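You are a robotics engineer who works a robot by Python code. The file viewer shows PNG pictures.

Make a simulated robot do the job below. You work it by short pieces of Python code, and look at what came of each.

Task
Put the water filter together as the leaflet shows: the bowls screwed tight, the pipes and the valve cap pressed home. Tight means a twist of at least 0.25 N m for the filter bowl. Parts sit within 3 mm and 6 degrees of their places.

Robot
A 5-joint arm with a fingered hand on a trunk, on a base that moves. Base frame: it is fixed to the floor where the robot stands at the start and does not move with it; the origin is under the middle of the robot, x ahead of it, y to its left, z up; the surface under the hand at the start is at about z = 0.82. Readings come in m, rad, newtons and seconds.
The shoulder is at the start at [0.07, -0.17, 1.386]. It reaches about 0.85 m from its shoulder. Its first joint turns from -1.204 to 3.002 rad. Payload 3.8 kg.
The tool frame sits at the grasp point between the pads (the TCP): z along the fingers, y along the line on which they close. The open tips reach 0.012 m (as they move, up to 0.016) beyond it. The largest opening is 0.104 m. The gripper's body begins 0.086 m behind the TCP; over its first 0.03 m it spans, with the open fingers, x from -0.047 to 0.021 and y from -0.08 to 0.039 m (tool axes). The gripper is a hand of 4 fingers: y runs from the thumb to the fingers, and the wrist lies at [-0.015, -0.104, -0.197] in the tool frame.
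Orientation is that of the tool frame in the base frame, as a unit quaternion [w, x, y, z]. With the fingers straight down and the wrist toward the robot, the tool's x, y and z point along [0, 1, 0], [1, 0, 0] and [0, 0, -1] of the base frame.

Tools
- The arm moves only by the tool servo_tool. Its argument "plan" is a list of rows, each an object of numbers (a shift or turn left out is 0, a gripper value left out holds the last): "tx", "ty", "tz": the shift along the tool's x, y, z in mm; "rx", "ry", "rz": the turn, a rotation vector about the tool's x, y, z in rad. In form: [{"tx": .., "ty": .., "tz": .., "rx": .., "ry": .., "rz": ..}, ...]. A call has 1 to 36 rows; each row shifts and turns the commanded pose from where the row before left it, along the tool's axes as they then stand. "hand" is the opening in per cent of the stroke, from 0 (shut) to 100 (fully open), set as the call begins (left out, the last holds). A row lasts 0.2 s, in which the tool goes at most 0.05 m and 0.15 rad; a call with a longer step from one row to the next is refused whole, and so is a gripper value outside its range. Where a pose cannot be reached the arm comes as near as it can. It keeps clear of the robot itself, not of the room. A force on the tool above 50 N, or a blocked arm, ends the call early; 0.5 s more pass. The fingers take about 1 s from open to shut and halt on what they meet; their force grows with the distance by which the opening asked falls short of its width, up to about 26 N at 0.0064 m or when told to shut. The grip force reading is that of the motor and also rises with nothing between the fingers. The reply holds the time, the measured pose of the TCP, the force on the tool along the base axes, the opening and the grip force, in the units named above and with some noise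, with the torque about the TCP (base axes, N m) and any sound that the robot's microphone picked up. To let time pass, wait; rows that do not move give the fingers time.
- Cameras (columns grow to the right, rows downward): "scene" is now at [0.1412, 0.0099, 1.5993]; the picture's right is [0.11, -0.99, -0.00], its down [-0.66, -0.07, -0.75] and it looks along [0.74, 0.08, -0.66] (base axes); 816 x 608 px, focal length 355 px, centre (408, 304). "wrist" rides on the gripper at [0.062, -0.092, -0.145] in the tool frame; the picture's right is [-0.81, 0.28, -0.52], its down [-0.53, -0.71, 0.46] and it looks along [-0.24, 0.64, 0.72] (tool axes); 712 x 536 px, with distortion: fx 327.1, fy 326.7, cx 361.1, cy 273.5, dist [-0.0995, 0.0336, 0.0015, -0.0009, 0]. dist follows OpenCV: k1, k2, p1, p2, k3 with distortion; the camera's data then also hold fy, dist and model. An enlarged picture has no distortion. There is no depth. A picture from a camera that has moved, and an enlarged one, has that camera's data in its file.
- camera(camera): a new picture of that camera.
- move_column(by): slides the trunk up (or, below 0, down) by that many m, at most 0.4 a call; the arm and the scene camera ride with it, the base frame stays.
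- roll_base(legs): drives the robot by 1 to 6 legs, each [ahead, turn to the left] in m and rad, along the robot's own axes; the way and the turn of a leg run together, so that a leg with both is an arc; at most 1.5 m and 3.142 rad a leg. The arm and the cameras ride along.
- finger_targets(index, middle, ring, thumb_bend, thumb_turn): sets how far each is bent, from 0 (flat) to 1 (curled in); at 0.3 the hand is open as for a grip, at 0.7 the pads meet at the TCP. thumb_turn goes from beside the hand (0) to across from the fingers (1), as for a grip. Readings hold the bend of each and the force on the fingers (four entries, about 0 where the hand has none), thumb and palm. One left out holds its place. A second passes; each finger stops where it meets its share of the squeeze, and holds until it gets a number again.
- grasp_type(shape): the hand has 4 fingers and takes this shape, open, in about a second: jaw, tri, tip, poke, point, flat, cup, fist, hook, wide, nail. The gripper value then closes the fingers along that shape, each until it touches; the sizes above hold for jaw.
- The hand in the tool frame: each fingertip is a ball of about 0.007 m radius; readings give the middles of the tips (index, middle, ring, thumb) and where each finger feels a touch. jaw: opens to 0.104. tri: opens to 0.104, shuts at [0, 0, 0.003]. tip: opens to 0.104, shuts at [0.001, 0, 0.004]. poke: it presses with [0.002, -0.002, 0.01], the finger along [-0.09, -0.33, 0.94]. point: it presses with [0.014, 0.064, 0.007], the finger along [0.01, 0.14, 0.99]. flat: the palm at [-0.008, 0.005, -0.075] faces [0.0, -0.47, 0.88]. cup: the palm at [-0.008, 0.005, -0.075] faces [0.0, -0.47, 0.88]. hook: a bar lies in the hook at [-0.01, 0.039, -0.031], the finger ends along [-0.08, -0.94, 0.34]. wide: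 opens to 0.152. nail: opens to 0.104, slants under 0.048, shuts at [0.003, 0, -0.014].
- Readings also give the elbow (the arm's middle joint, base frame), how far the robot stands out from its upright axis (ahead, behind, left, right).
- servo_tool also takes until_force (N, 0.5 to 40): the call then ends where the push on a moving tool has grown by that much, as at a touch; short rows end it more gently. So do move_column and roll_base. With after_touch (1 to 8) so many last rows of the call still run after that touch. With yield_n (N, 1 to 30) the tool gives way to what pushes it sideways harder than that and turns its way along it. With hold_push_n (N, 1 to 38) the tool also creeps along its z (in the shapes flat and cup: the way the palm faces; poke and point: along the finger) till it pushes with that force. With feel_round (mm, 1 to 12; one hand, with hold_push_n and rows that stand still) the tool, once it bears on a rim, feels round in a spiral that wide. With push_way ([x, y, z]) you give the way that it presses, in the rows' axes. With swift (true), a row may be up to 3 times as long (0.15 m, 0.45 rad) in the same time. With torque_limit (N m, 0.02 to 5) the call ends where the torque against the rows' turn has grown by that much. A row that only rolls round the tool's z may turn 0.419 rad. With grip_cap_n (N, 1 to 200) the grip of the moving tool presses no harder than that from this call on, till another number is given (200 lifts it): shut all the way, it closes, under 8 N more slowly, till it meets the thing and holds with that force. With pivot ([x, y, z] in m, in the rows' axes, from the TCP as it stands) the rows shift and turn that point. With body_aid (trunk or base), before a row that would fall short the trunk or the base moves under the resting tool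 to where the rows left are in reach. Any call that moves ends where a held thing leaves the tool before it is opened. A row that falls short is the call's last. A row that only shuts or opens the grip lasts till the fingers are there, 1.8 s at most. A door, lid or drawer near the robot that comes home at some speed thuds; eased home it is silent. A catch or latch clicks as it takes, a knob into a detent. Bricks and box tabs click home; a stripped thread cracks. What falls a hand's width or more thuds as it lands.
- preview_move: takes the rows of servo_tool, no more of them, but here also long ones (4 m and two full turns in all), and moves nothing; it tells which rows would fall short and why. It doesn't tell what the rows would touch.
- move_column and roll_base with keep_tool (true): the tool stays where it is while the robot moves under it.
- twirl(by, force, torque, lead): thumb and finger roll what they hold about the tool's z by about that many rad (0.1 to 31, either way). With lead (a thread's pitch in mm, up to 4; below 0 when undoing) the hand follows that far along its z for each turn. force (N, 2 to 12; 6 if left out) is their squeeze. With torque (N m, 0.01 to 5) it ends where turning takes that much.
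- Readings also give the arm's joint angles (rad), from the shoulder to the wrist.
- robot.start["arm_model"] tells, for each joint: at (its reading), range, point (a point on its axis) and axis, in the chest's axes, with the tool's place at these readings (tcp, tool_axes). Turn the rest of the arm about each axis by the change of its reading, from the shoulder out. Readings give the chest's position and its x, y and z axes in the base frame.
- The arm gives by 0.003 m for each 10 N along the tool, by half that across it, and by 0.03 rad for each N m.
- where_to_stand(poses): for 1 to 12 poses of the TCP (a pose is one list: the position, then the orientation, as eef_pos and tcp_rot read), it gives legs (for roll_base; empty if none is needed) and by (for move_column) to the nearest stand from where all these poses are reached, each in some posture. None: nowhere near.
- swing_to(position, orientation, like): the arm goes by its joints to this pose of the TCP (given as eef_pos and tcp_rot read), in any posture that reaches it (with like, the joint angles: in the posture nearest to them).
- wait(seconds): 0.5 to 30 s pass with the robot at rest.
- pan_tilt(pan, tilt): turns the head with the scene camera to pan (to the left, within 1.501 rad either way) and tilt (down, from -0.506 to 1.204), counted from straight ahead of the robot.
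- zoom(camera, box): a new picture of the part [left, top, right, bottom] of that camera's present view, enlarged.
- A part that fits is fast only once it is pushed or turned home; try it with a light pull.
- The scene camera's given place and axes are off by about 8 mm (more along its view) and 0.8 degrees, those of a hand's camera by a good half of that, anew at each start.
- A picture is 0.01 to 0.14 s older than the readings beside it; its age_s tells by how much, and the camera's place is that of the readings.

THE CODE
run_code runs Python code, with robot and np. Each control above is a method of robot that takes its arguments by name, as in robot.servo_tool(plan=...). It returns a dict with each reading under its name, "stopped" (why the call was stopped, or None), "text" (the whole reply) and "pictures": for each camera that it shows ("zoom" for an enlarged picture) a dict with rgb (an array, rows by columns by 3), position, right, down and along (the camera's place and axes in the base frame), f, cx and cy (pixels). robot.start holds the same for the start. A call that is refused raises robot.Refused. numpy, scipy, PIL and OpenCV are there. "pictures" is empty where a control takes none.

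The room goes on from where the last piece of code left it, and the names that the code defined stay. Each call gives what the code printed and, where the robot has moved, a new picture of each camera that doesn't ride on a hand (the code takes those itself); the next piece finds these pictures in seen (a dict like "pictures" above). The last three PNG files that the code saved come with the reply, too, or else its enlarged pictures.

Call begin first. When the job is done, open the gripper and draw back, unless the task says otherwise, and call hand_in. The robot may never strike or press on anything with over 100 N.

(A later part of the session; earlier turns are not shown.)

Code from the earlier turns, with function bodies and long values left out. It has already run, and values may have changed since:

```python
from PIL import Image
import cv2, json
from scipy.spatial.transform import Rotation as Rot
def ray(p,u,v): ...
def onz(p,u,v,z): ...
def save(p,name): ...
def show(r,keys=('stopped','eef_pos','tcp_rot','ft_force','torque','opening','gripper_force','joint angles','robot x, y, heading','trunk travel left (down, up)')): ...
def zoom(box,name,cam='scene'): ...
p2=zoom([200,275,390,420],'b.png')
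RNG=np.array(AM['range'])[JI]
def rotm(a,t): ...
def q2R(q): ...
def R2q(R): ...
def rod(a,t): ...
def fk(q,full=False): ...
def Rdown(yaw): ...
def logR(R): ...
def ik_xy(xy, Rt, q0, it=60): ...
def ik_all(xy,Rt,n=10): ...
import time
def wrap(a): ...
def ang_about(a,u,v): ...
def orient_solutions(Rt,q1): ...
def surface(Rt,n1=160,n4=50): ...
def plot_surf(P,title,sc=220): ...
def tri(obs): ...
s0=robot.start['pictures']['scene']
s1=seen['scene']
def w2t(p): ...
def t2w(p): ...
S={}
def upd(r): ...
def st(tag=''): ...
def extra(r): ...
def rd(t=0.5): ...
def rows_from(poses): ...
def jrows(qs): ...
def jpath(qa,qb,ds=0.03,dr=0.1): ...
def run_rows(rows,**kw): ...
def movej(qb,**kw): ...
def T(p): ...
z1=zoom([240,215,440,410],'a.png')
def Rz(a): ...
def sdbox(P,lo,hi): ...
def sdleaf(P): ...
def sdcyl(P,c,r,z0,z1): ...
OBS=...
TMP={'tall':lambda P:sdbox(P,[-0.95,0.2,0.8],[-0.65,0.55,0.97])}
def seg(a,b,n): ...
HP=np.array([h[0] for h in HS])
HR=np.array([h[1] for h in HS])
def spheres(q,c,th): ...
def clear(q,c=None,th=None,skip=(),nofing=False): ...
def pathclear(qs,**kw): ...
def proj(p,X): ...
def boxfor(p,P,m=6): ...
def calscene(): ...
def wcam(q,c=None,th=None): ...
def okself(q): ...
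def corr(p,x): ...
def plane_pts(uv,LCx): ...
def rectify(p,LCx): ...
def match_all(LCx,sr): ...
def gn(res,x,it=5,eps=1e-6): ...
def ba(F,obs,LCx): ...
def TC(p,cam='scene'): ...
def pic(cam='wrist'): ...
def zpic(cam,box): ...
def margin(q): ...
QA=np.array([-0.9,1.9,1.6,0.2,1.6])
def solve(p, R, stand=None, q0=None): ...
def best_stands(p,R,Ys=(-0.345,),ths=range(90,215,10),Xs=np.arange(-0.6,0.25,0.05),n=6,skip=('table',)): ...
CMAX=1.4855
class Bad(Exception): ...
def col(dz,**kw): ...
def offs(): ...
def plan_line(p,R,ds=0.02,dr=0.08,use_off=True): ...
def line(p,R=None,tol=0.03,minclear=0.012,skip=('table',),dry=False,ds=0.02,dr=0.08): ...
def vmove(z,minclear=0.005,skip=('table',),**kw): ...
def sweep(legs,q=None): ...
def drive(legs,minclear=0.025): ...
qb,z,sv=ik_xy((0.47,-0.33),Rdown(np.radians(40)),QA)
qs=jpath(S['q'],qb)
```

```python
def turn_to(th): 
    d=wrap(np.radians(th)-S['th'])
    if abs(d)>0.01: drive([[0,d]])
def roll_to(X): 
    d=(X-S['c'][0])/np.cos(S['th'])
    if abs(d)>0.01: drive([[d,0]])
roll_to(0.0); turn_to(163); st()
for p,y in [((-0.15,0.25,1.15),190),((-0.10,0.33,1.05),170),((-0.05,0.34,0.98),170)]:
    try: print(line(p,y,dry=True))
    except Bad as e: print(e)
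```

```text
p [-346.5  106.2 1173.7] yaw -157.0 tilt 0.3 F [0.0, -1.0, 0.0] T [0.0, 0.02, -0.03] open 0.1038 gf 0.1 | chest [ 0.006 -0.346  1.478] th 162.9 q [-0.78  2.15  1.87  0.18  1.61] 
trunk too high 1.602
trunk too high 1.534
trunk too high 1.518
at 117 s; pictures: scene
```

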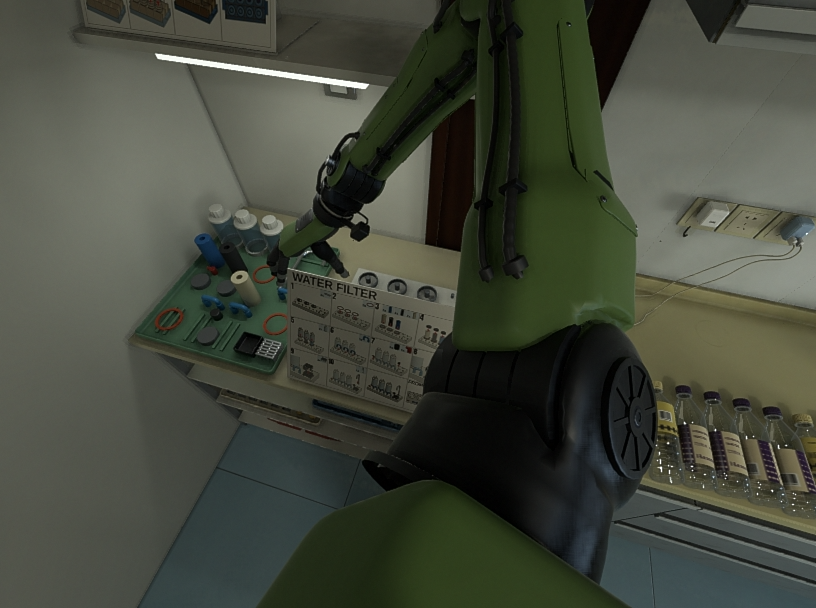

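```python
xs=np.arange(-0.1,0.61,0.1)
for yaw in (-20,0,20,45):
    print('yaw',yaw,' x=',xs)
    for y in np.arange(-0.35,-0.81,-0.05):
        row=[];q0=QA
        for x in xs:
            s=ik_xy((x,y),Rdown(np.radians(yaw)),QA,30)
            row.append('   --    ' if s is None or margin(s[0])<0.03 else '%5.2f/%3.0f'%(s[1],s[2]*1000))
        print('%5.2f'%y,' '.join(row))
```

```text
yaw -20  x= [-0.1  0.   0.1  0.2  0.3  0.4  0.5  0.6]
-0.35    --        --        --     -0.80/ 12 -0.42/ 24 -0.39/ 51    --        --    
-0.40    --        --     -0.78/ 19 -0.72/ 13 -0.47/ 32 -0.40/ 60    --        --    
-0.45    --     -0.74/ 32 -0.73/ 28 -0.64/ 29 -0.49/ 45 -0.42/ 68    --        --    
-0.50 -0.67/ 44 -0.70/ 42 -0.69/ 42 -0.61/ 46 -0.50/ 59 -0.42/ 78 -0.38/ 92    --    
-0.55 -0.63/ 54 -0.67/ 55 -0.65/ 57 -0.58/ 63 -0.50/ 73 -0.42/ 88 -0.37/100    --    
-0.60 -0.58/ 64 -0.62/ 69 -0.61/ 73 -0.56/ 79 -0.48/ 87 -0.41/ 98 -0.34/ 98    --    
-0.65 -0.52/ 67 -0.57/ 82 -0.57/ 89 -0.52/ 95 -0.46/100 -0.39/100 -0.31/ 84    --    
-0.70    --     -0.51/ 87 -0.52/102 -0.48/110 -0.42/101 -0.35/ 88 -0.23/ 50    --    
-0.75    --     -0.42/ 62 -0.45/ 88 -0.42/ 92 -0.37/ 83 -0.27/ 56    --        --    
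-0.80    --        --     -0.32/ 36 -0.32/ 51 -0.24/ 25    --        --        --    
yaw 0  x= [-0.1  0.   0.1  0.2  0.3  0.4  0.5  0.6]
-0.35 -0.68/ 48 -0.68/ 54 -0.64/ 59 -0.56/ 58 -0.45/ 56 -0.38/ 74 -0.33/100    --    
-0.40 -0.67/ 58 -0.67/ 65 -0.64/ 70 -0.57/ 70 -0.48/ 69 -0.40/ 84 -0.34/107 -0.27/103
-0.45 -0.65/ 68 -0.65/ 76 -0.63/ 81 -0.57/ 82 -0.49/ 83 -0.42/ 94 -0.35/111 -0.25/ 94
-0.50 -0.62/ 76 -0.63/ 86 -0.61/ 92 -0.56/ 95 -0.50/ 97 -0.42/105 -0.34/109 -0.23/ 81
-0.55 -0.58/ 81 -0.60/ 94 -0.59/102 -0.55/107 -0.49/110 -0.41/111 -0.32/101 -0.18/ 55
-0.60 -0.54/ 79 -0.57/ 98 -0.56/110 -0.53/119 -0.47/116 -0.39/107 -0.29/ 87    --    
-0.65 -0.46/ 62 -0.52/ 93 -0.52/108 -0.49/114 -0.44/108 -0.36/ 95 -0.23/ 57    --    
-0.70    --     -0.45/ 73 -0.46/ 93 -0.44/ 98 -0.39/ 91 -0.29/ 68    --        --    
-0.75    --        --     -0.37/ 57 -0.36/ 67 -0.29/ 53    --        --        --    
-0.80    --        --        --        --        --        --        --        --    
yaw 20  x= [-0.1  0.   0.1  0.2  0.3  0.4  0.5  0.6]
-0.35    --        --        --     -0.52/ 97 -0.46/ 91 -0.39/101 -0.30/115 -0.14/ 62
-0.40    --        --     -0.58/114 -0.54/109 -0.48/106 -0.41/113 -0.31/113 -0.15/ 62
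-0.45    --        --     -0.57/119 -0.54/120 -0.48/120 -0.41/119 -0.32/108 -0.13/ 46
-0.50    --        --     -0.56/122 -0.53/125 -0.48/125 -0.41/117 -0.30/100    --    
-0.55    --     -0.55/112 -0.55/120 -0.52/123 -0.47/120 -0.39/111 -0.27/ 86    --    
-0.60 -0.48/ 83 -0.52/103 -0.52/113 -0.49/116 -0.44/112 -0.36/ 99 -0.21/ 55    --    
-0.65 -0.40/ 50 -0.46/ 86 -0.47/100 -0.45/103 -0.40/ 97 -0.30/ 75    --        --    
-0.70    --     -0.36/ 46 -0.40/ 74 -0.38/ 79 -0.32/ 67    --        --        --    
-0.75    --        --        --        --        --        --        --        --    
-0.80    --        --        --        --        --        --        --        --    
yaw 45  x= [-0.1  0.   0.1  0.2  0.3  0.4  0.5  0.6]
-0.35    --        --        --        --     -0.45/125 -0.38/123 -0.26/ 98    --    
-0.40    --        --        --        --     -0.46/127 -0.39/122 -0.27/ 97    --    
-0.45    --        --        --        --     -0.46/126 -0.39/119 -0.26/ 89    --    
-0.50    --        --        --        --     -0.45/122 -0.37/111 -0.23/ 72    --    
-0.55    --        --        --        --     -0.43/114 -0.35/ 99 -0.12/ 15    --    
-0.60    --        --        --        --     -0.39/100 -0.29/ 75    --        --    
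-0.65    --        --        --     -0.39/ 87 -0.33/ 74    --        --        --    
-0.70    --        --        --     -0.28/ 35    --        --        --        --    
-0.75    --        --        --        --        --        --        --        --    
-0.80    --        --        --        --        --        --        --        --
at 117 s; pictures: none, as the robot has not moved
```

```python
for k,(a,b) in {'shelfFR':((520,102),(558,161)),'shelfFRlow':((520,109),(557,167))}.items():
    print(k,tri([(TC(s0),*a),(TC(s1),*b)]))
print(line((-0.29,0.31,1.16),175)); st()
V=[]
rd(); V.append(pic()); save(V[-1],'a.png')
print(line((-0.2,0.33,1.05),175)); st()
print(line((-0.08,0.33,0.99),175)); st()
rd(); V.append(pic()); save(V[-1],'b.png')
```

```text
shelfFR (array([-0.0198,  0.3766,  1.42  ]), np.float64(0.0015978104292346735))
shelfFRlow (array([-0.0176,  0.3787,  1.4054]), np.float64(0.0013265168938804907))
Traceback (most recent call last):
  File "code26", line 4, in <module>
    print(line((-0.29,0.31,1.16),175)); st()
          ~~~~^^^^^^^^^^^^^^^^^^^^^^^
  File "code22", line 26, in line
    if cs.max()>CMAX+0.002: raise Bad('trunk too high %.3f'%cs.max())
                            ^^^^^^^^^^^^^^^^^^^^^^^^^^^^^^^^^^^^^^^^^
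Bad: trunk too high 1.508
at 117 s; pictures: none, as the robot has not moved
```

```python
OBS['shelf']=lambda P:np.minimum(sdbox(P,[-0.96,0.372,1.395],[-0.01,0.62,1.75]),sdbox(P,[-0.82,0.385,1.375],[-0.33,0.44,1.4]))
HELD=[]
def spheres(q,c,th):
    p,R,pts,axs=fk(q,True)
    P=np.vstack([p+HP@R.T,seg(pts[3],pts[2],8),seg(pts[2],pts[1],6)]+[p+R@np.array(h[0]) for h in HELD])
    r=np.r_[HR,np.linspace(0.042,0.06,8),np.full(6,0.07),[h[1] for h in HELD]]
    return P@Rz(th).T+c,r
def line(p,R=None,tol=0.03,minclear=0.012,skip=('table',),dry=False,ds=0.02,dr=0.08,sag=0.04):
    R=S['R'] if R is None else (Rdown(np.radians(R)) if np.isscalar(R) else R)
    qs,cs=plan_line(p,R,ds,dr)
    if cs.max()>CMAX+sag+0.002: raise Bad('trunk too high %.3f'%cs.max())
    cs=np.minimum(cs,CMAX)
    segs=[];i=0
    while i<len(qs)-1:
        j=i+1
        while j<len(qs)-1 and np.ptp(cs[i:j+2])<=tol: j+=1
        segs.append((i,j,cs[i:j+1].max()));i=j
    worst=(9,)
    for i,j,c in segs:
        for k in range(i,j+1):
            for cz in (c,cs[k]):
                if k==0 and cz==cs[0]: continue
                worst=min(worst,clear(qs[k],[S['c'][0],S['c'][1],cz],skip=skip),key=lambda b:b[0])
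    if worst[0]<minclear: raise Bad('clearance %s'%(worst,))
    if dry: return worst,cs.min(),cs.max(),qs[-1]
    for i,j,c in segs:
        if abs(c-S['c'][2])>0.001:
            r=col(c-S['c'][2])
            if r['stopped']: st(); raise Bad('stopped')
        path=[S['q']]
        for q in qs[i+1:j+1]: path+=jpath(path[-1],q,0.04,0.12)[1:]
        r=run_rows(jrows(path))
        if r['stopped'] or np.abs(S['q']-qs[j]).max()>0.06: st(); raise Bad('stopped/short')
    r=col(min(p[2]-S['p'][2],CMAX-S['c'][2]))
    if r['stopped']: st(); raise Bad('stopped')
    return worst
print(line((-0.29,0.31,1.16),175)); st()
V=[]
rd(); V.append(pic()); save(V[-1],'a.png')
print(line((-0.2,0.33,1.05),175)); st()
print(line((-0.08,0.33,0.99),175)); st()
rd(); V.append(pic()); save(V[-1],'b.png')
```

```text
(0.029, 'shelf', 29)
 p [-285.3  313.6 1150.6] yaw 175.1 tilt 0.3 F [0.6, 0.4, -0.4] T [0.01, 0.02, 0.02] open 0.1038 gf 0.1 | chest [ 0.008 -0.345  1.486] th 163.0 q [-0.89  1.93  1.32  0.38  1.76] 
(0.0314, 'shelf', 30)
 p [-201.2  327.6 1049.8] yaw 175.0 tilt 0.2 F [-0.9, 0.2, 0.2] T [-0.01, 0.0, -0.02] open 0.1038 gf 0.1 | chest [ 0.007 -0.346  1.439] th 163.0 q [-0.92  1.72  1.26  0.44  1.55] 
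(0.0249, 'cab', 37)
 p [-81.7 330.8 990.2] yaw 174.9 tilt 0.4 F [0.5, 0.0, 0.4] T [-0.01, 0.01, -0.01] open 0.1038 gf 0.2 | chest [ 0.008 -0.344  1.439] th 163.0 q [-0.95  1.46  1.12  0.58  1.28]
at 131 s; pictures: scene, a.png, b.png
```

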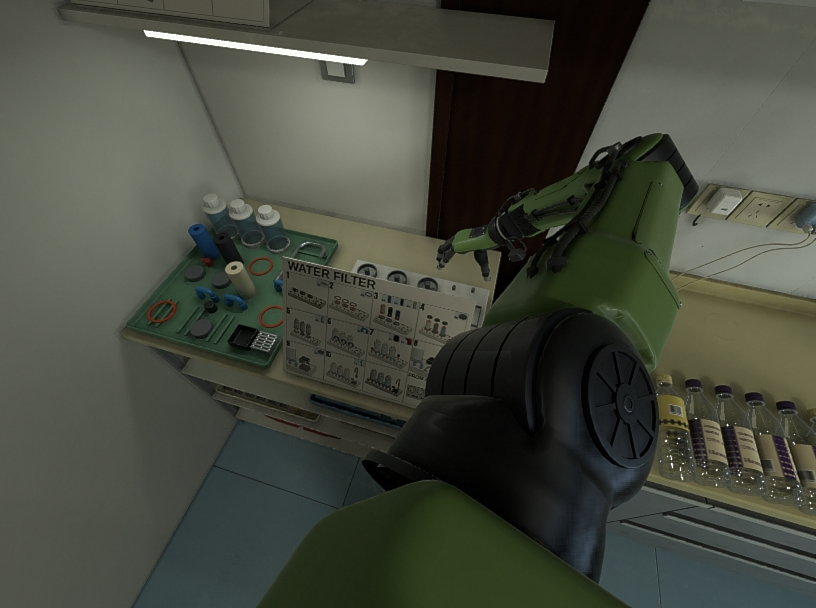

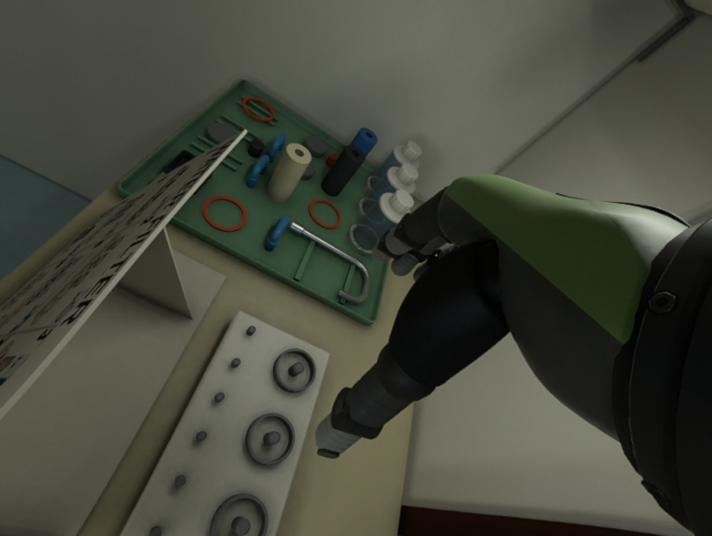

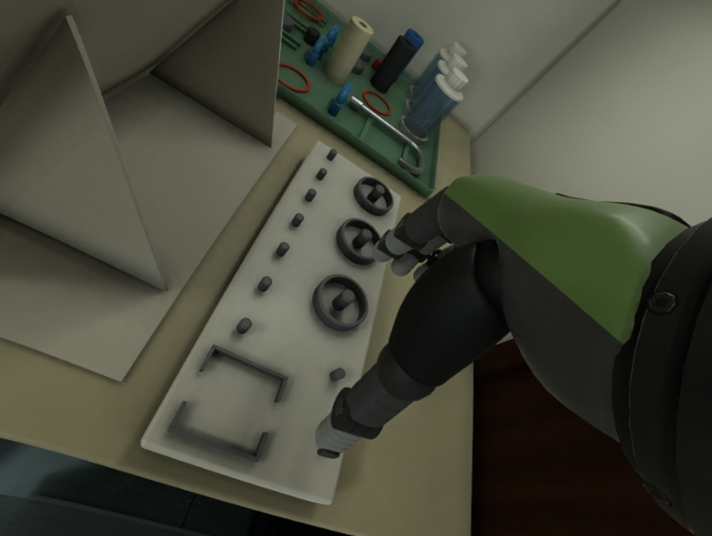

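```python
def rawpic(cam='wrist'): return pic(cam)
def zat(X,rad,cam='wrist',ref=None):
    # enlarged picture about the 3D point X, covering +-rad metres
    ref=pic(cam) if ref is None else ref
    uv=proj(ref,np.array(X)); d=(np.array(X)-ref['position'])@ref['along']; h=ref['f']*rad/d
    H,W=ref['rgb'].shape[:2]; h=min(max(h,H/12),H/2-1); w=h*W/H
    u=np.clip(uv[0],w,W-w);v=np.clip(uv[1],h,H-h)
    return zpic(cam,[u-w,v-h,u+w,v+h])
def ortho(p,x0,x1,y0,y1,z,res=0.0005,gain=1.5):
    xs=np.arange(x0,x1,res);ys=np.arange(y1,y0,-res); X=np.stack(np.meshgrid(xs,ys)+(np.full((len(ys),len(xs)),z),),-1) if isinstance(np.meshgrid(xs,ys),tuple) else np.stack(np.meshgrid(xs,ys)+[np.full((len(ys),len(xs)),z)],-1)
    m=proj(p,X).astype(np.float32); d=X-p['position']; m[(d@p['along'])<0.45*np.linalg.norm(d,axis=-1)]=-10
    return np.clip(cv2.remap(p['rgb'],m[...,0],m[...,1],cv2.INTER_CUBIC)*gain,0,255).astype(np.uint8)
BV=[V[0],V[1]]
r0=pic()
BV.append(zat((-0.19,0.32,0.85),0.07,ref=r0)); save(BV[-1],'a.png')
BV.append(zat((-0.06,0.32,0.85),0.07,ref=r0))
line((-0.09,0.40,0.96),170); rd(); r0=pic(); BV.append(r0); save(r0,'b.png')
BV.append(zat((-0.07,0.33,0.85),0.06,ref=r0)); BV.append(zat((-0.19,0.33,0.85),0.06,ref=r0))
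line((-0.22,0.39,0.96),170); rd(); r0=pic(); BV.append(r0)
BV.append(zat((-0.19,0.33,0.85),0.06,ref=r0)); BV.append(zat((-0.29,0.33,0.85),0.06,ref=r0))
line((-0.33,0.39,0.96),170); rd(); r0=pic(); BV.append(r0)
BV.append(zat((-0.28,0.33,0.85),0.06,ref=r0)); BV.append(zat((-0.36,0.33,0.85),0.06,ref=r0)); save(BV[-1],'c.png'); st()
```

```text
p [-329.   391.2  961.7] yaw 170.0 tilt 0.3 F [-0.5, 0.2, 0.34] T [0.0, 0.0, 0.01] open 0.1038 gf 0.1 | chest [ 0.007 -0.346  1.154] th 163.0 q [-0.89  2.13  0.87  0.79  2.03]
at 155 s; pictures: scene, a.png, b.png, c.png
```

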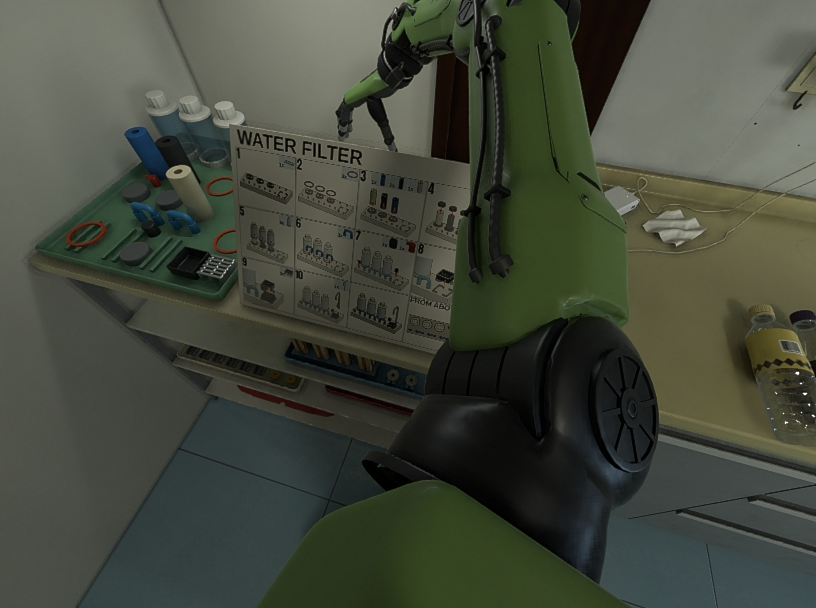

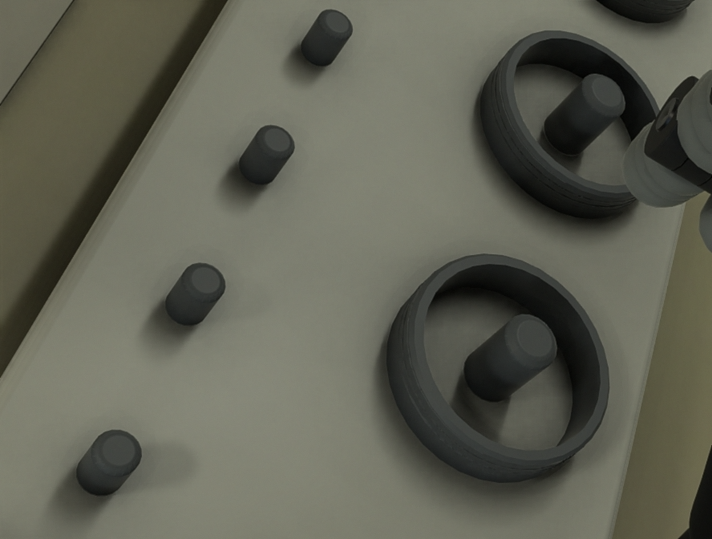

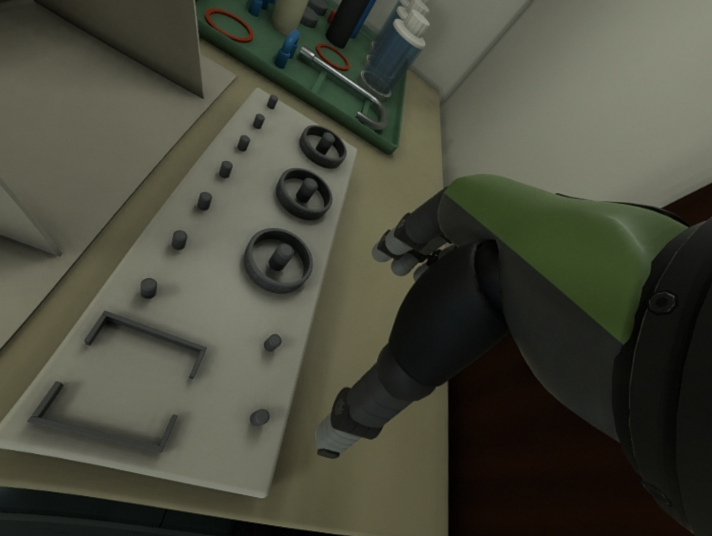

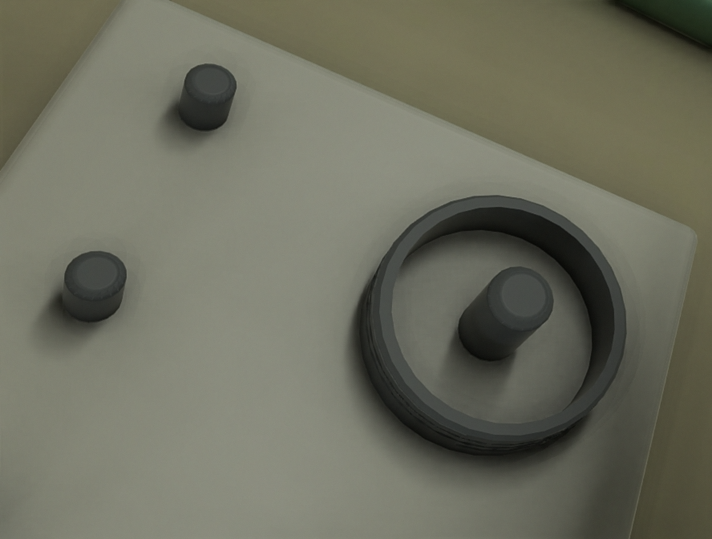

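```python
from scipy.ndimage import map_coordinates, gaussian_filter
TH_=np.linspace(0,2*np.pi,48,endpoint=False); CIRC=np.c_[np.cos(TH_),np.sin(TH_),0*TH_]
def circ(c,r,R=None): return np.array(c)+(r*CIRC if R is None else r*CIRC@R.T)
def lathe(c,prof,R=None):
    P=np.vstack([r*CIRC+[0,0,z] for r,z in prof]); return np.array(c)+(P if R is None else P@R.T)
def hull(uv):
    i=cv2.convexHull(uv.astype(np.float32),returnPoints=False)[:,0]; H=uv[i]
    E=np.roll(H,-1,0)-H; L=np.linalg.norm(E,axis=1); k=L>1e-6; H,E,L=H[k],E[k],L[k]
    N=np.c_[E[:,1],-E[:,0]]/L[:,None]
    if (N[0]@(H[0]-H.mean(0)))<0: N=-N
    return H,E,L,N
def hsd(uv,pts):
    H,E,L,N=hull(uv); return (pts@N.T-(H*N).sum(1)).max(1)
def edges(p,P,w,pol,n=60,thr=2.0,chan=None,mask=None):
    d=P-p['position']
    if ((d@p['along'])<0.5*np.linalg.norm(d,axis=1)).any(): return np.zeros((0,2))
    uv=proj(p,P); H,E,L,N=hull(uv); cs=np.r_[0,np.cumsum(L)]; s=(np.arange(n)+0.5)/n*cs[-1]; i=np.searchsorted(cs,s)-1
    c=H[i]+E[i]*((s-cs[i])/L[i])[:,None]; nn=N[i]
    wp=max(2.0,w*p['f']/np.linalg.norm(d.mean(0))); t=np.arange(-wp,wp+0.01,0.5)
    if 'sm' not in p: p['sm']=gaussian_filter(p['rgb'].astype(np.float32),(1.0,1.0,0))
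    Hh,Ww=p['rgb'].shape[:2]; G=c[:,None]+t[None,:,None]*nn[:,None]
    ok=((G[...,0]>1)&(G[...,0]<Ww-2)&(G[...,1]>1)&(G[...,1]<Hh-2)).all(1)
    if mask is not None: ok&=mask(p,c)
    I=np.stack([map_coordinates(p['sm'][...,k],[G[...,1]-0.5*0,G[...,0]],order=1) for k in range(3)],-1)
    D=np.gradient(I,axis=1)*2
    g=np.linalg.norm(D,axis=-1)/1.7 if pol==0 else pol*(D@(np.ones(3)/3 if chan is None else np.array(chan,float)))
    j=g.argmax(1); ok&=(j>0)&(j<len(t)-1)&(g.max(1)>thr)
    j=np.clip(j,1,len(t)-2); a=np.arange(n); den=g[a,j-1]-2*g[a,j]+g[a,j+1]; dj=np.where(np.abs(den)>1e-6,0.5*(g[a,j-1]-g[a,j+1])/np.where(np.abs(den)>1e-6,den,1),0)
    return (c+(t[j]+0.5*dj)[:,None]*nn)[ok]
def fit(fn,x0,views,ws=(0.004,0.002,0.001),sig=None,verbose=True,thr=2.0,mask=None,n=60):
    # fn(x) -> list of (points, polarity[, channel weights]); x in metres / rad
    x=np.array(x0,float); x0=x.copy(); sig=np.full(len(x),0.01) if sig is None else np.array(sig,float)
    for w in ws:
        M=fn(x); ob=[]
        for vi,p in enumerate(views):
            for k,m in enumerate(M):
                e=edges(p,m[0],w,m[1],n=n,thr=thr,chan=m[2] if len(m)>2 else None,mask=mask)
                if len(e)>5: ob.append((vi,k,e,np.linalg.norm(m[0].mean(0)-p['position'])/p['f']))
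        if not ob: raise Bad('no edges')
        def res(x):
            M=fn(x); return np.concatenate([hsd(proj(views[vi],M[k][0]),e)*sc for vi,k,e,sc in ob])
        for it in range(4):
            f=res(x); J=np.array([(res(x+1e-5*e)-f)/1e-5 for e in np.eye(len(x))]).T
            wt=1/np.sqrt(1+(f/(w*0.25))**2)/0.002
            x=x+np.linalg.lstsq(np.vstack([J*wt[:,None],np.diag(1/sig)]),-np.r_[f*wt,(x-x0)/sig],rcond=None)[0]
    f=res(x); S['fitobs']=ob
    if verbose: print('fit',np.round(x*1000,2),'n',len(f),'med %.2f mm'%(np.median(np.abs(f))*1000),'inl %.2f'%np.mean(np.abs(f)<0.0005))
    return x
def draw(p,M,gain=1.5,ob=None):
    im=np.ascontiguousarray(np.clip(p['rgb']*float(gain),0,255).astype(np.uint8))
    for m in M:
        d=m[0]-p['position']
        if ((d@p['along'])<0.5*np.linalg.norm(d,axis=1)).any(): continue
        H=hull(proj(p,m[0]))[0]; cv2.polylines(im,[np.round(H*16).astype(np.int32)],True,(255,255,0),1,cv2.LINE_AA,4)
    return im
def sv(im,name): Image.fromarray(im).save(name)
va,vb,vc=BV[2],BV[4],BV[-1]
print(tri([(va,535,336),(vb,286,250)]),tri([(va,605,94),(vb,309,184)]),tri([(vc,523,293),(vb,329,137)]))
print(tri([(vc,210,79),(vb,274,98)]),tri([(vc,97,269),(vb,261,117)]),tri([(va,118,449),(vb,150,284)]))
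print('corner',tri([(vb,267,497),(BV[1],329,503)]),tri([(vb,0,446),(BV[1],142,445)]),tri([(vb,255,88),(vc,143,-8)]),tri([(vb,358,148),(vc,697,230)]))
```

```text
(array([-0.1677,  0.3568,  0.8896]), np.float64(0.000778992859398165)) (array([-0.2489,  0.3556,  0.8937]), np.float64(0.001348019019392191)) (array([-0.3514,  0.3594,  0.883 ]), np.float64(5.27100708380545e-05))
(array([-0.3769,  0.2836,  0.8736]), np.float64(0.0003190441278025627)) (array([-0.3297,  0.2834,  0.874 ]), np.float64(0.0004156597127746867)) (array([-0.1031,  0.2817,  0.8776]), np.float64(0.0005387924714253676))
corner (array([-0.0014,  0.4032,  0.8531]), np.float64(0.0007880794630206641)) (array([-0.0025,  0.2561,  0.8465]), np.float64(0.0005282614725928813)) (array([-0.4014,  0.2581,  0.8565]), np.float64(0.0017972743320072099)) (array([-0.396 ,  0.404 ,  0.8639]), np.float64(0.0005547400507008058))
at 155 s; pictures: none, as the robot has not moved
```

```python
ZV=[BV[i] for i in (2,3,5,6,8,9,11,12)]
def pegm(x):
    # 9 pegs xy, z0,z1,r
    z0,z1,r=x[18:21]
    return [(lathe([x[2*i],x[2*i+1],0],[(r,z0),(r,z1-0.002),(r-0.002,z1)]),1) for i in range(9)]
v1=onz(vb,274,341,0.873);v2=onz(vb,261,416,0.873); print(v1,v2)
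x0=np.r_[np.array([[x,0.283] for x in (-0.377,-0.330,-0.285,-0.240,-0.195,-0.150,-0.105)]+[v1[:2],v2[:2]]).ravel(),0.856,0.873,0.005]
xp=fit(pegm,x0,ZV,ws=(0.005,0.003,0.0015,0.001))
def sockm(x):
    z0,z1,ro,ri,zp,rp=x[6:12]; M=[]
    for i in range(3):
        c=[x[2*i],x[2*i+1],0]
        M+=[(lathe(c,[(ro,z0),(ro,z1)]),1),(lathe(c,[(rp,z0),(rp,zp-0.002),(rp-0.002,zp)]),1)]
    return M
xs_=fit(sockm,[-0.352,0.358,-0.262,0.358,-0.172,0.358,0.856,0.868,0.029,0.026,0.885,0.007],ZV,ws=(0.004,0.003,0.0015,0.001))
sv(draw(ZV[-1],pegm(xp)+sockm(xs_)),'a.png'); sv(draw(ZV[0],pegm(xp)+sockm(xs_)),'b.png'); sv(draw(ZV[2],pegm(xp)+sockm(xs_)),'c.png')
```

```text
[-0.0976  0.3733  0.873 ] [-0.0451  0.3795  0.873 ]
fit [-375.66  283.85 -328.48  283.38 -283.74  282.9  -238.99  282.54 -194.06  281.98 -149.24  281.68 -104.48  281.98  -97.91  373.67  -44.83  380.01
  861.61  876.26    4.93] n 964 med 0.10 mm inl 0.86
fit [-350.26  359.27 -260.66  358.6  -170.79  357.71  861.54  873.65   29.17   26.    884.74    7.42] n 910 med 0.18 mm inl 0.84
at 155 s; pictures: a.png, b.png, c.png
```

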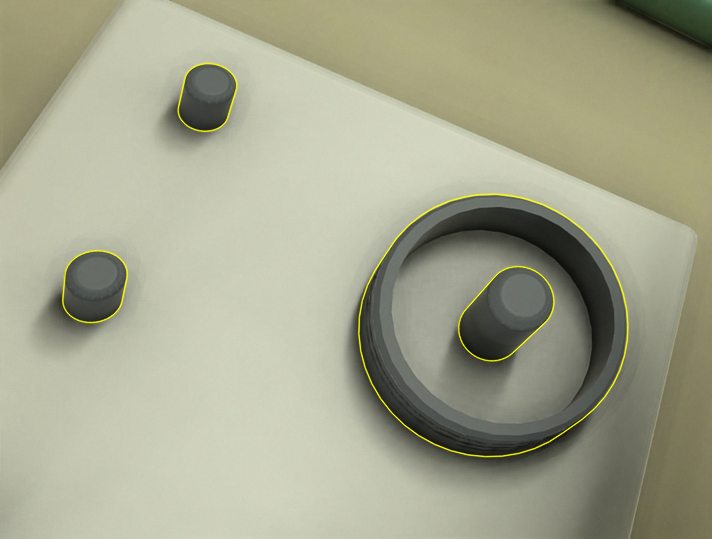

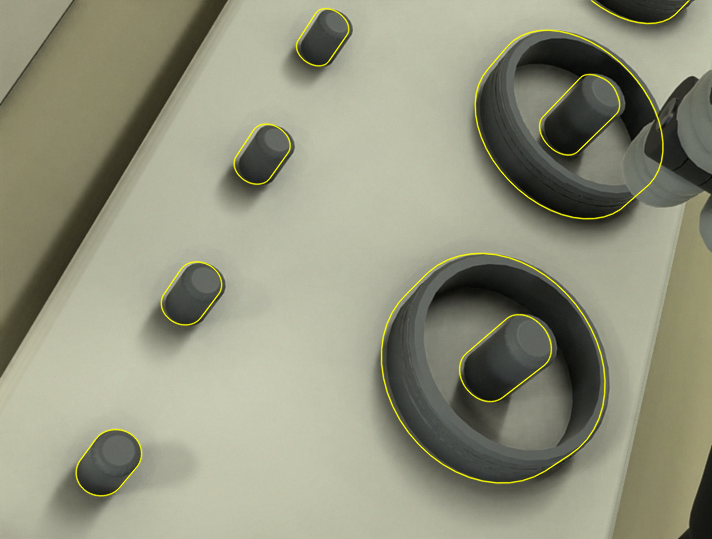

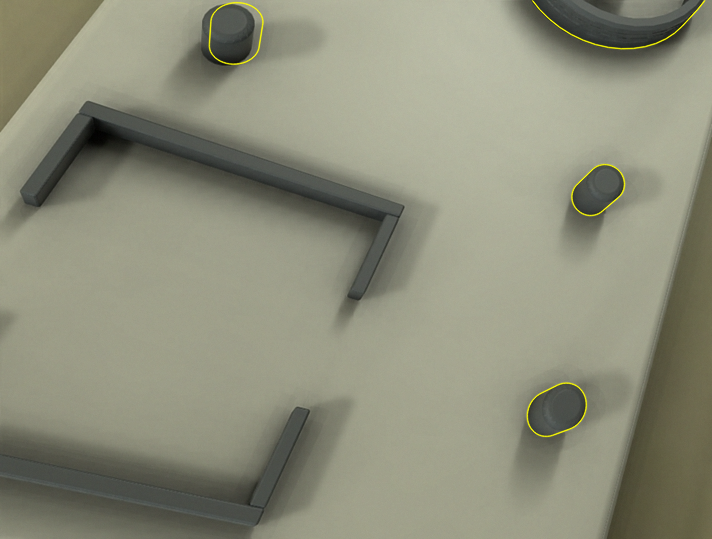

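```python
t0=time.time(); A_=[];B_=[];C_=[];P_=[];Q_=[];CH=[]
for k in range(16):
    rd(); p=T(robot.camera(camera='wrist')['pictures']['wrist']); M=np.array([p['right'],p['down'],p['along']]).T
    A_.append(S['R'].T@M);B_.append(S['R'].T@(p['position']-S['p']));P_.append(S['p']);C_.append(M);Q_.append(S['q']);CH.append(np.r_[S['c'],S['th']])
print(time.time()-t0)
HEr=Rot.from_matrix(A_).mean(); HEt=np.mean(B_,0); print(HEr.as_matrix(),HEt,np.std(B_,0)*1000,(Rot.from_matrix(A_)*HEr.inv()).as_rotvec().std(0)*1000)
print('pos sd',np.std(P_,0)*1000,'rot sd',(Rot.from_matrix(C_)*Rot.from_matrix(C_).mean().inv()).as_rotvec().std(0)*1000,'q sd',np.std(Q_,0)*1000,'chest',np.std(CH,0)*1000)
t0=time.time(); [rd() for k in range(5)]; print(time.time()-t0)
```

```text
48.0122857093811
[[-0.8119 -0.5313 -0.2419]
 [ 0.2749 -0.7134  0.6446]
 [-0.515   0.4569  0.7253]] [ 0.0623 -0.0925 -0.1445] [0.0349 0.0311 0.0002] [0.0336 0.0216 0.0163]
pos sd [0.0289 0.0291 0.    ] rot sd [0.0269 0.0296 0.0162] q sd [0. 0. 0. 0. 0.] chest [0. 0. 0. 0.]
3.5751500129699707
at 166 s; pictures: scene
```

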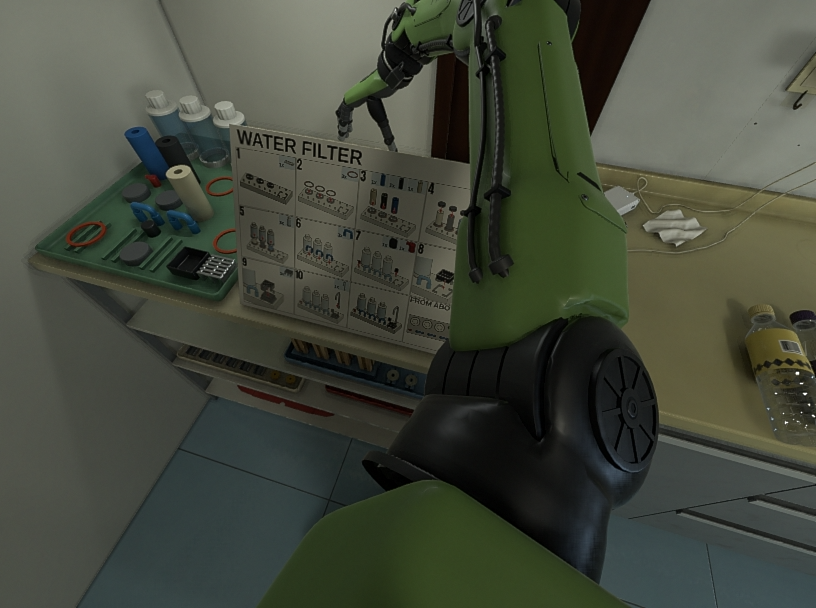

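```python
CR=HEr.as_matrix()
PEG=xp[:18].reshape(9,2).copy(); SOCK=xs_[:6].reshape(3,2).copy(); ZB=0.8615
TMP['tall']=lambda P:np.minimum.reduce([sdcyl(P,c,r,0.8,z) for c,r,z in TALL.values()]+[np.full(P.shape[:-1],9.0)])
TALL=dict(cream=((-0.669,0.224),0.022,0.936),black=((-0.7655,0.3154),0.022,0.936),blue=((-0.854,0.3244),0.022,0.936),
  bowl1=((-0.8474,0.4122),0.036,0.98),bowl2=((-0.7603,0.4149),0.036,0.98),bowl3=((-0.6703,0.4134),0.036,0.98))
robot.pan_tilt(pan=-0.9,tilt=0.9)
vmove(1.10); line((-0.31,0.35,1.12),170); turn_to(180); st()
roll_to(-0.2); st()
line((-0.60,0.30,1.05),180); rd(); TV=[pic()]; save(TV[-1],'a.png')
line((-0.60,0.16,1.02),190); rd(); TV.append(pic()); save(TV[-1],'b.png'); st()
```

```text
Traceback (most recent call last):
  File "code32", line 8, in <module>
    vmove(1.10); line((-0.31,0.35,1.12),170); turn_to(180); st()
                 ~~~~^^^^^^^^^^^^^^^^^^^^^^^
  File "code27", line 25, in line
    if worst[0]<minclear: raise Bad('clearance %s'%(worst,))
                          ^^^^^^^^^^^^^^^^^^^^^^^^^^^^^^^^^^
Bad: clearance (-0.0034, 'shelf', 30)
at 169 s; pictures: scene
```

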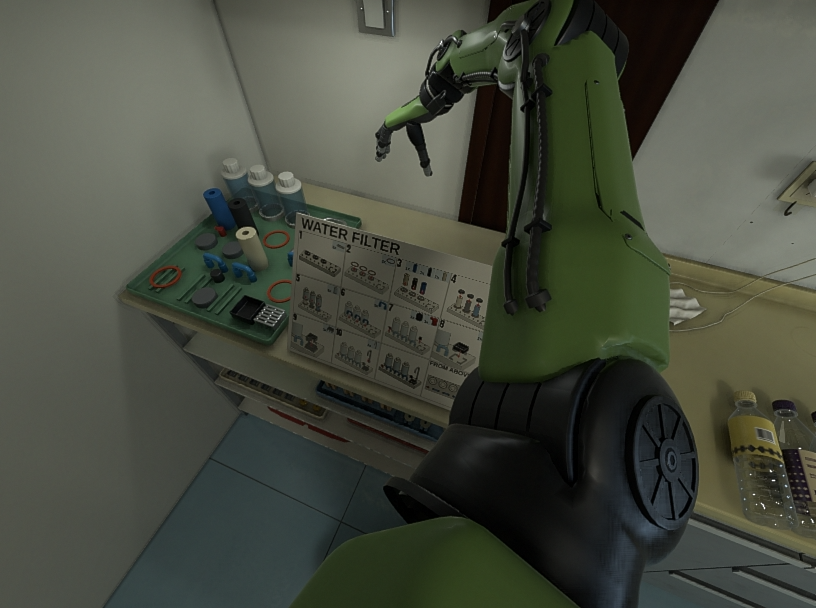

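```python
print(clear(S['q']))
vmove(1.06); print(line((-0.31,0.33,1.07),170)); st(); print(sweep([[0,np.radians(17)]]))
turn_to(180); st()
roll_to(-0.2); st()
line((-0.60,0.30,1.05),180); rd(); TV=[pic()]; save(TV[-1],'a.png')
line((-0.60,0.16,1.02),190); rd(); TV.append(pic()); save(TV[-1],'b.png'); st()
```

```text
(0.0425, 'shelf', 31)
(0.0371, 'shelf', 31)
 p [-308.4  330.2 1069.9] yaw 169.9 tilt 0.2 F [0.3, -0.6, 0.5] T [0.0, 0.01, 0.02] open 0.1038 gf 0.0 | chest [ 0.008 -0.345  1.377] th 163.0 q [-0.9   2.    1.27  0.38  1.9 ] 
((0.0227, 'leaf', 12), np.float64(0.34545303319149334), array([ 0.0082, -0.3455,  1.3772]), np.float64(179.95100683731735))
Traceback (most recent call last):
  File "code33", line 4, in <module>
    turn_to(180); st()
    ~~~~~~~^^^^^
  File "code24", line 4, in turn_to
    if abs(d)>0.01: drive([[0,d]])
                    ~~~~~^^^^^^^^^
  File "code22", line 68, in drive
    if w[0]<minclear or bw<0.325: raise Bad('drive clearance %s %s'%(w,bw))
                                  ^^^^^^^^^^^^^^^^^^^^^^^^^^^^^^^^^^^^^^^^^
Bad: drive clearance (0.0223, 'leaf', 12) 0.34545303319149334
at 178 s; pictures: scene
```

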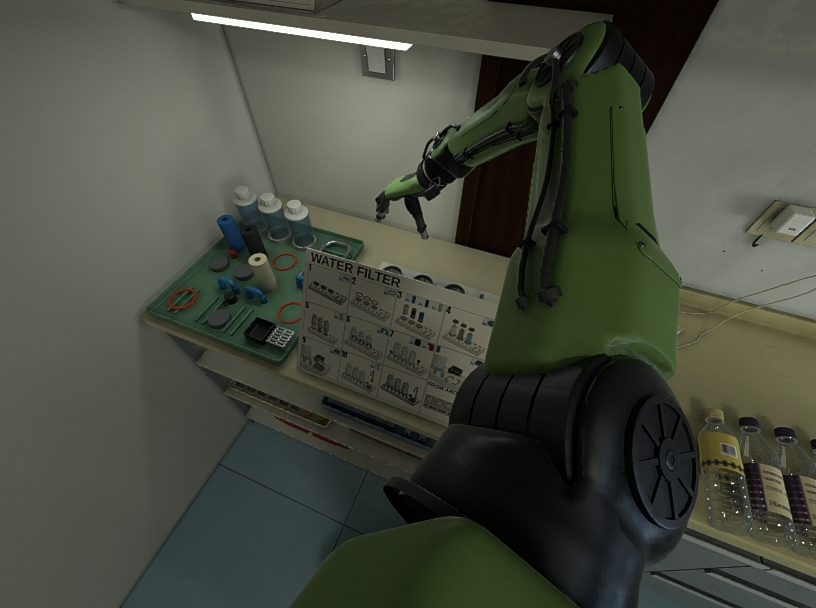

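```python
def sdleaf(P):
    a=np.array([0.024,0.82]);b=np.array([0.176,1.086]); Q=P[...,1:]
    t=np.clip((Q-a)@(b-a)/((b-a)@(b-a)),0,1); d=np.linalg.norm(Q-a-t[...,None]*(b-a),axis=-1)
    dx=np.maximum(np.maximum(-0.465-P[...,0],P[...,0]+0.033),0)
    return np.hypot(d,dx)-0.003
OBS['leaf']=sdleaf; OBS['table']=lambda P:sdbox(P,[-0.95,0,0],[0.0,0.6,0.82])
print('fins',tri([(BV[0],192,318),(BV[1],271,147)]),tri([(BV[1],167,292),(vb,60,254)]),tri([(BV[0],226,276),(BV[1],296,126)]))
turn_to(172); line((-0.36,0.33,1.07),175); turn_to(180); st()
roll_to(-0.2); st()
line((-0.60,0.30,1.05),180); rd(); TV=[pic()]; save(TV[-1],'a.png')
line((-0.60,0.16,1.02),190); rd(); TV.append(pic()); save(TV[-1],'b.png'); st()
```

```text
fins (array([-0.3731,  0.2091,  0.8271]), np.float64(0.0009657134477883832)) (array([-0.1177,  0.2118,  0.8342]), np.float64(0.000471185253607789)) (array([-0.4586,  0.2193,  0.8211]), np.float64(0.0005771168448231413))
 p [-452.3  269.7 1068.7] yaw -177.0 tilt 0.1 F [-0.3, -0.2, 0.1] T [-0.01, 0.02, 0.0] open 0.1038 gf 0.1 | chest [ 0.007 -0.346  1.39 ] th 179.9 q [-0.92  1.88  1.12  0.49  1.84] 
 p [-651.9  271.8 1070.1] yaw -177.0 tilt 0.1 F [-0.2, -0.4, -0.3] T [0.03, -0.02, 0.01] open 0.1038 gf 0.0 | chest [-0.194 -0.346  1.389] th 179.8 q [-0.92  1.88  1.12  0.49  1.84] 
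 p [-599.   159.5 1022.2] yaw -170.5 tilt 0.2 F [0.19, 0.36, 0.04] T [-0.01, 0.02, 0.0] open 0.1038 gf 0.0 | chest [-0.199 -0.346  1.435] th 179.8 q [-0.92  1.71  1.57  0.11  1.58]
at 193 s; pictures: scene, a.png, b.png
```

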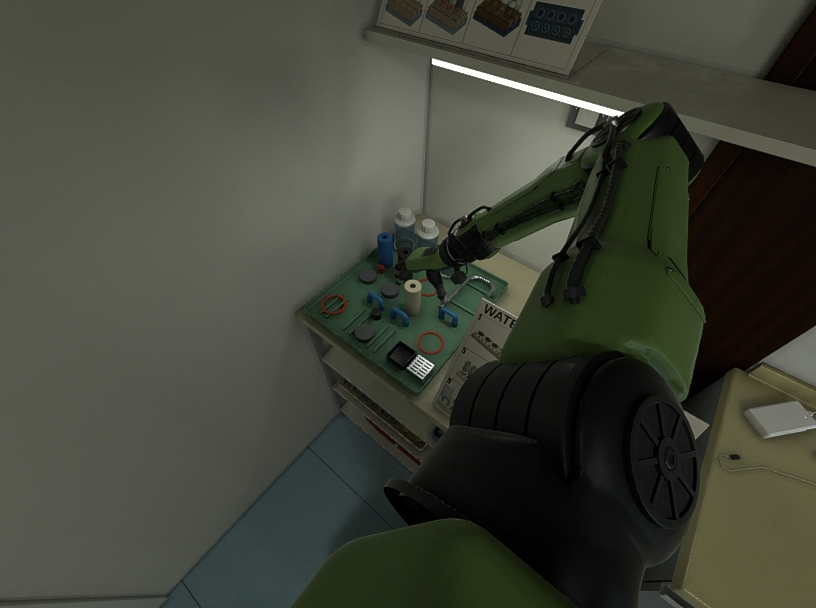

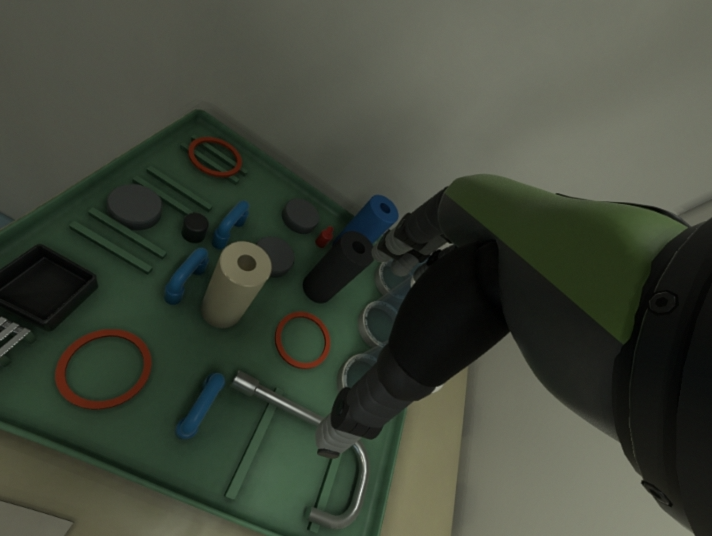

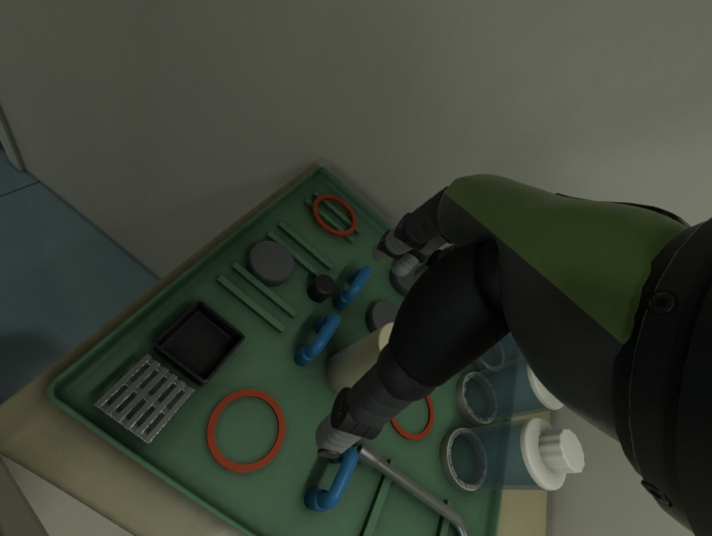

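```python
def sdfins(P):
    a=np.array([0.213,0.82]);b=np.array([0.135,1.015]); Q=P[...,1:]
    t=np.clip((Q-a)@(b-a)/((b-a)@(b-a)),0,1); d=np.linalg.norm(Q-a-t[...,None]*(b-a),axis=-1)
    dx=np.minimum(np.abs(P[...,0]+0.373),np.abs(P[...,0]+0.118)); return np.hypot(d,dx)-0.003
OBS['stand']=sdfins
RED=[1,-0.7,-0.3]
def ringm(x):
    cx,cy,z0,t,ro,ri=x
    return [(lathe([cx,cy,z0],[(ro,0),(ro,t)]),-1,RED),(circ([cx,cy,z0+t/2],ri),1,RED)]
r0=TV[1]
RZ=[zat((-0.5616,0.167,0.828),0.05,ref=r0),zat((-0.854,0.0926,0.836),0.05,ref=r0)]
save(RZ[0],'a.png');save(RZ[1],'b.png')
A=TC(p2);B=TC(z1)
R2=fit(ringm,[-0.5616,0.167,0.826,0.003,0.036,0.030],[RZ[0],TV[0],TV[1],A,B])
R1=fit(ringm,[-0.854,0.0926,0.835,0.003,0.036,0.030],[RZ[1],TV[0],TV[1],A,B])
R3=fit(ringm,[-0.687,0.325,0.826,0.003,0.036,0.030],[TV[0],TV[1],A,B],ws=(0.006,0.003,0.002,0.001))
sv(draw(RZ[0],ringm(R2)),'a.png');sv(draw(RZ[1],ringm(R1)),'b.png')
```

```text
fit [-561.34  165.2   829.67    1.19   35.91   29.44] n 595 med 0.25 mm inl 0.76
fit [-854.4    92.25  834.85    4.08   35.88   28.44] n 580 med 0.33 mm inl 0.63
fit [-685.14  321.91  829.2     1.68   35.79   28.93] n 347 med 0.31 mm inl 0.73
at 193 s; pictures: a.png, b.png
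```

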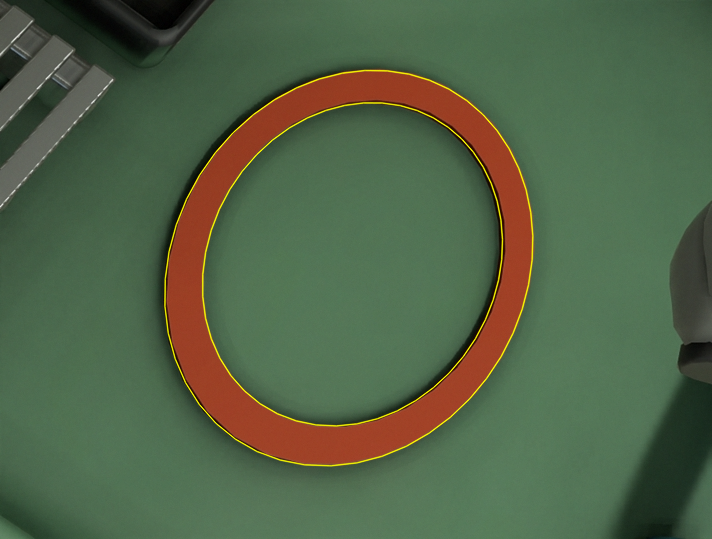

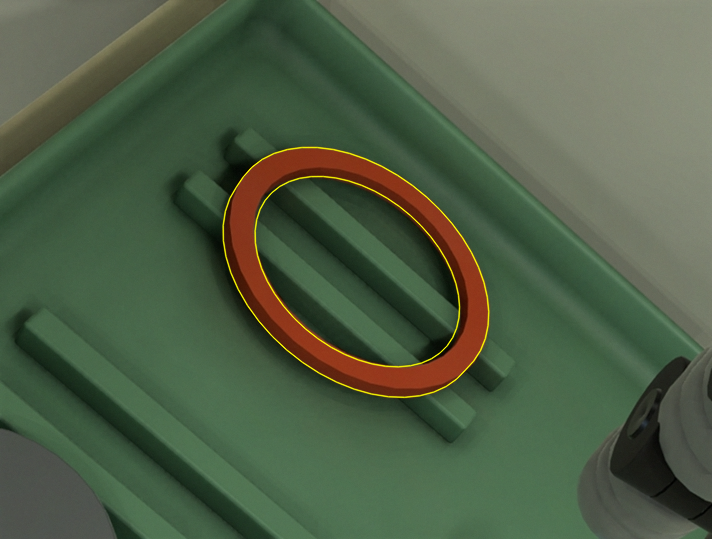

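```python
Z=dict(tx=0)
def hand(pct,n=3,**kw):
    r=upd(robot.servo_tool(plan=[Z]*n,hand=float(pct),**kw)); e=extra(r)
    if e: print(e)
    return r
def shape(s): return upd(robot.grasp_type(shape=s))
TIPS={}; ims=[]
for sh in ('tri','tip','nail'):
    shape(sh)
    for pct in (100,70,45,25,10):
        r=hand(pct,4); TIPS[sh,pct]=np.array(r['fingertips']); print(sh,pct,r['opening'],np.round(TIPS[sh,pct]*1000,1).tolist(),r['bend'])
        if pct in (70,10): ims.append(cv2.resize(np.clip(pic()['rgb'][130:,200:620]*1.6,0,255).astype(np.uint8),None,fx=0.8,fy=0.8))
sv(np.vstack([np.hstack(ims[0::2]),np.hstack(ims[1::2])]),'a.png')
```

```text
tri 100 0.1022 [[7.6, 57.8, 3.5], [-8.5, 59.0, 3.4], [-24.3, -7.4, -54.3], [0.4, -59.6, 1.3]] [0.31, 0.3, 0.95, 0.3, 0.97]
tri 70 0.072 [[8.6, 43.5, 3.8], [-9.5, 42.9, 4.6], [-25.2, -8.2, -56.2], [1.2, -44.0, 2.6]] [0.42, 0.43, 0.95, 0.42, 0.99]
tri 45 0.0435 [[8.4, 30.0, 4.5], [-8.7, 29.7, 4.6], [-25.1, -7.3, -54.0], [0.7, -31.5, 3.5]] [0.52, 0.52, 0.95, 0.53, 1.0]
tri 25 0.0249 [[9.5, 20.3, 3.9], [-9.3, 20.0, 4.4], [-25.1, -7.3, -54.0], [0.3, -19.8, 2.9]] [0.6, 0.6, 0.95, 0.62, 1.0]
tri 10 0.0086 [[8.2, 11.9, 4.7], [-8.2, 13.4, 3.7], [-25.1, -7.3, -54.0], [-0.2, -11.4, 3.2]] [0.66, 0.66, 0.95, 0.67, 1.0]
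tip 100 0.1022 [[0.1, 57.2, 3.3], [-8.6, -3.7, -47.1], [-25.1, -7.3, -54.0], [0.3, -59.2, 2.2]] [0.31, 0.93, 0.95, 0.3, 0.97]
tip 70 0.0722 [[-0.1, 42.9, 3.6], [-8.6, -3.7, -47.1], [-24.8, -6.6, -55.6], [0.2, -43.9, 3.1]] [0.42, 0.93, 0.95, 0.42, 1.0]
tip 45 0.0465 [[0.0, 30.1, 4.3], [-8.6, -3.7, -47.1], [-24.7, -6.5, -55.1], [0.2, -31.3, 3.1]] [0.52, 0.93, 0.95, 0.51, 1.0]
tip 25 0.0256 [[-0.5, 19.5, 4.1], [-8.6, -3.7, -47.1], [-24.7, -6.5, -55.1], [-0.3, -21.2, 2.9]] [0.6, 0.93, 0.95, 0.61, 1.0]
tip 10 0.0096 [[0.7, 11.9, 3.5], [-8.6, -3.7, -47.1], [-24.7, -6.5, -55.1], [-0.1, -12.7, 3.9]] [0.65, 0.93, 0.95, 0.66, 1.0]
nail 100 0.0995 [[0.2, 57.8, 1.9], [-8.6, -3.7, -47.1], [-24.7, -6.5, -55.1], [-0.1, -59.1, 2.7]] [0.3, 0.93, 0.95, 0.33, 0.97]
nail 70 0.0727 [[0.4, 43.8, 4.8], [-8.6, -3.7, -47.1], [-24.7, -6.5, -55.1], [-0.3, -45.2, 3.0]] [0.41, 0.93, 0.95, 0.41, 1.0]
nail 45 0.0469 [[0.4, 30.1, -13.6], [-8.6, -3.7, -47.1], [-25.0, -7.1, -56.0], [1.1, -30.4, -15.7]] [0.61, 0.93, 0.95, 0.39, 1.0]
nail 25 0.0262 [[1.7, 19.7, -13.7], [-8.6, -3.7, -47.1], [-25.1, -6.7, -55.0], [2.1, -20.9, -14.9]] [0.71, 0.93, 0.95, 0.5, 1.0]
nail 10 0.0107 [[3.3, 12.0, -14.1], [-8.6, -3.7, -47.1], [-25.1, -6.7, -55.0], [3.3, -13.0, -14.4]] [0.74, 0.93, 0.95, 0.5, 1.0]
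at 218 s; pictures: scene, a.png
```

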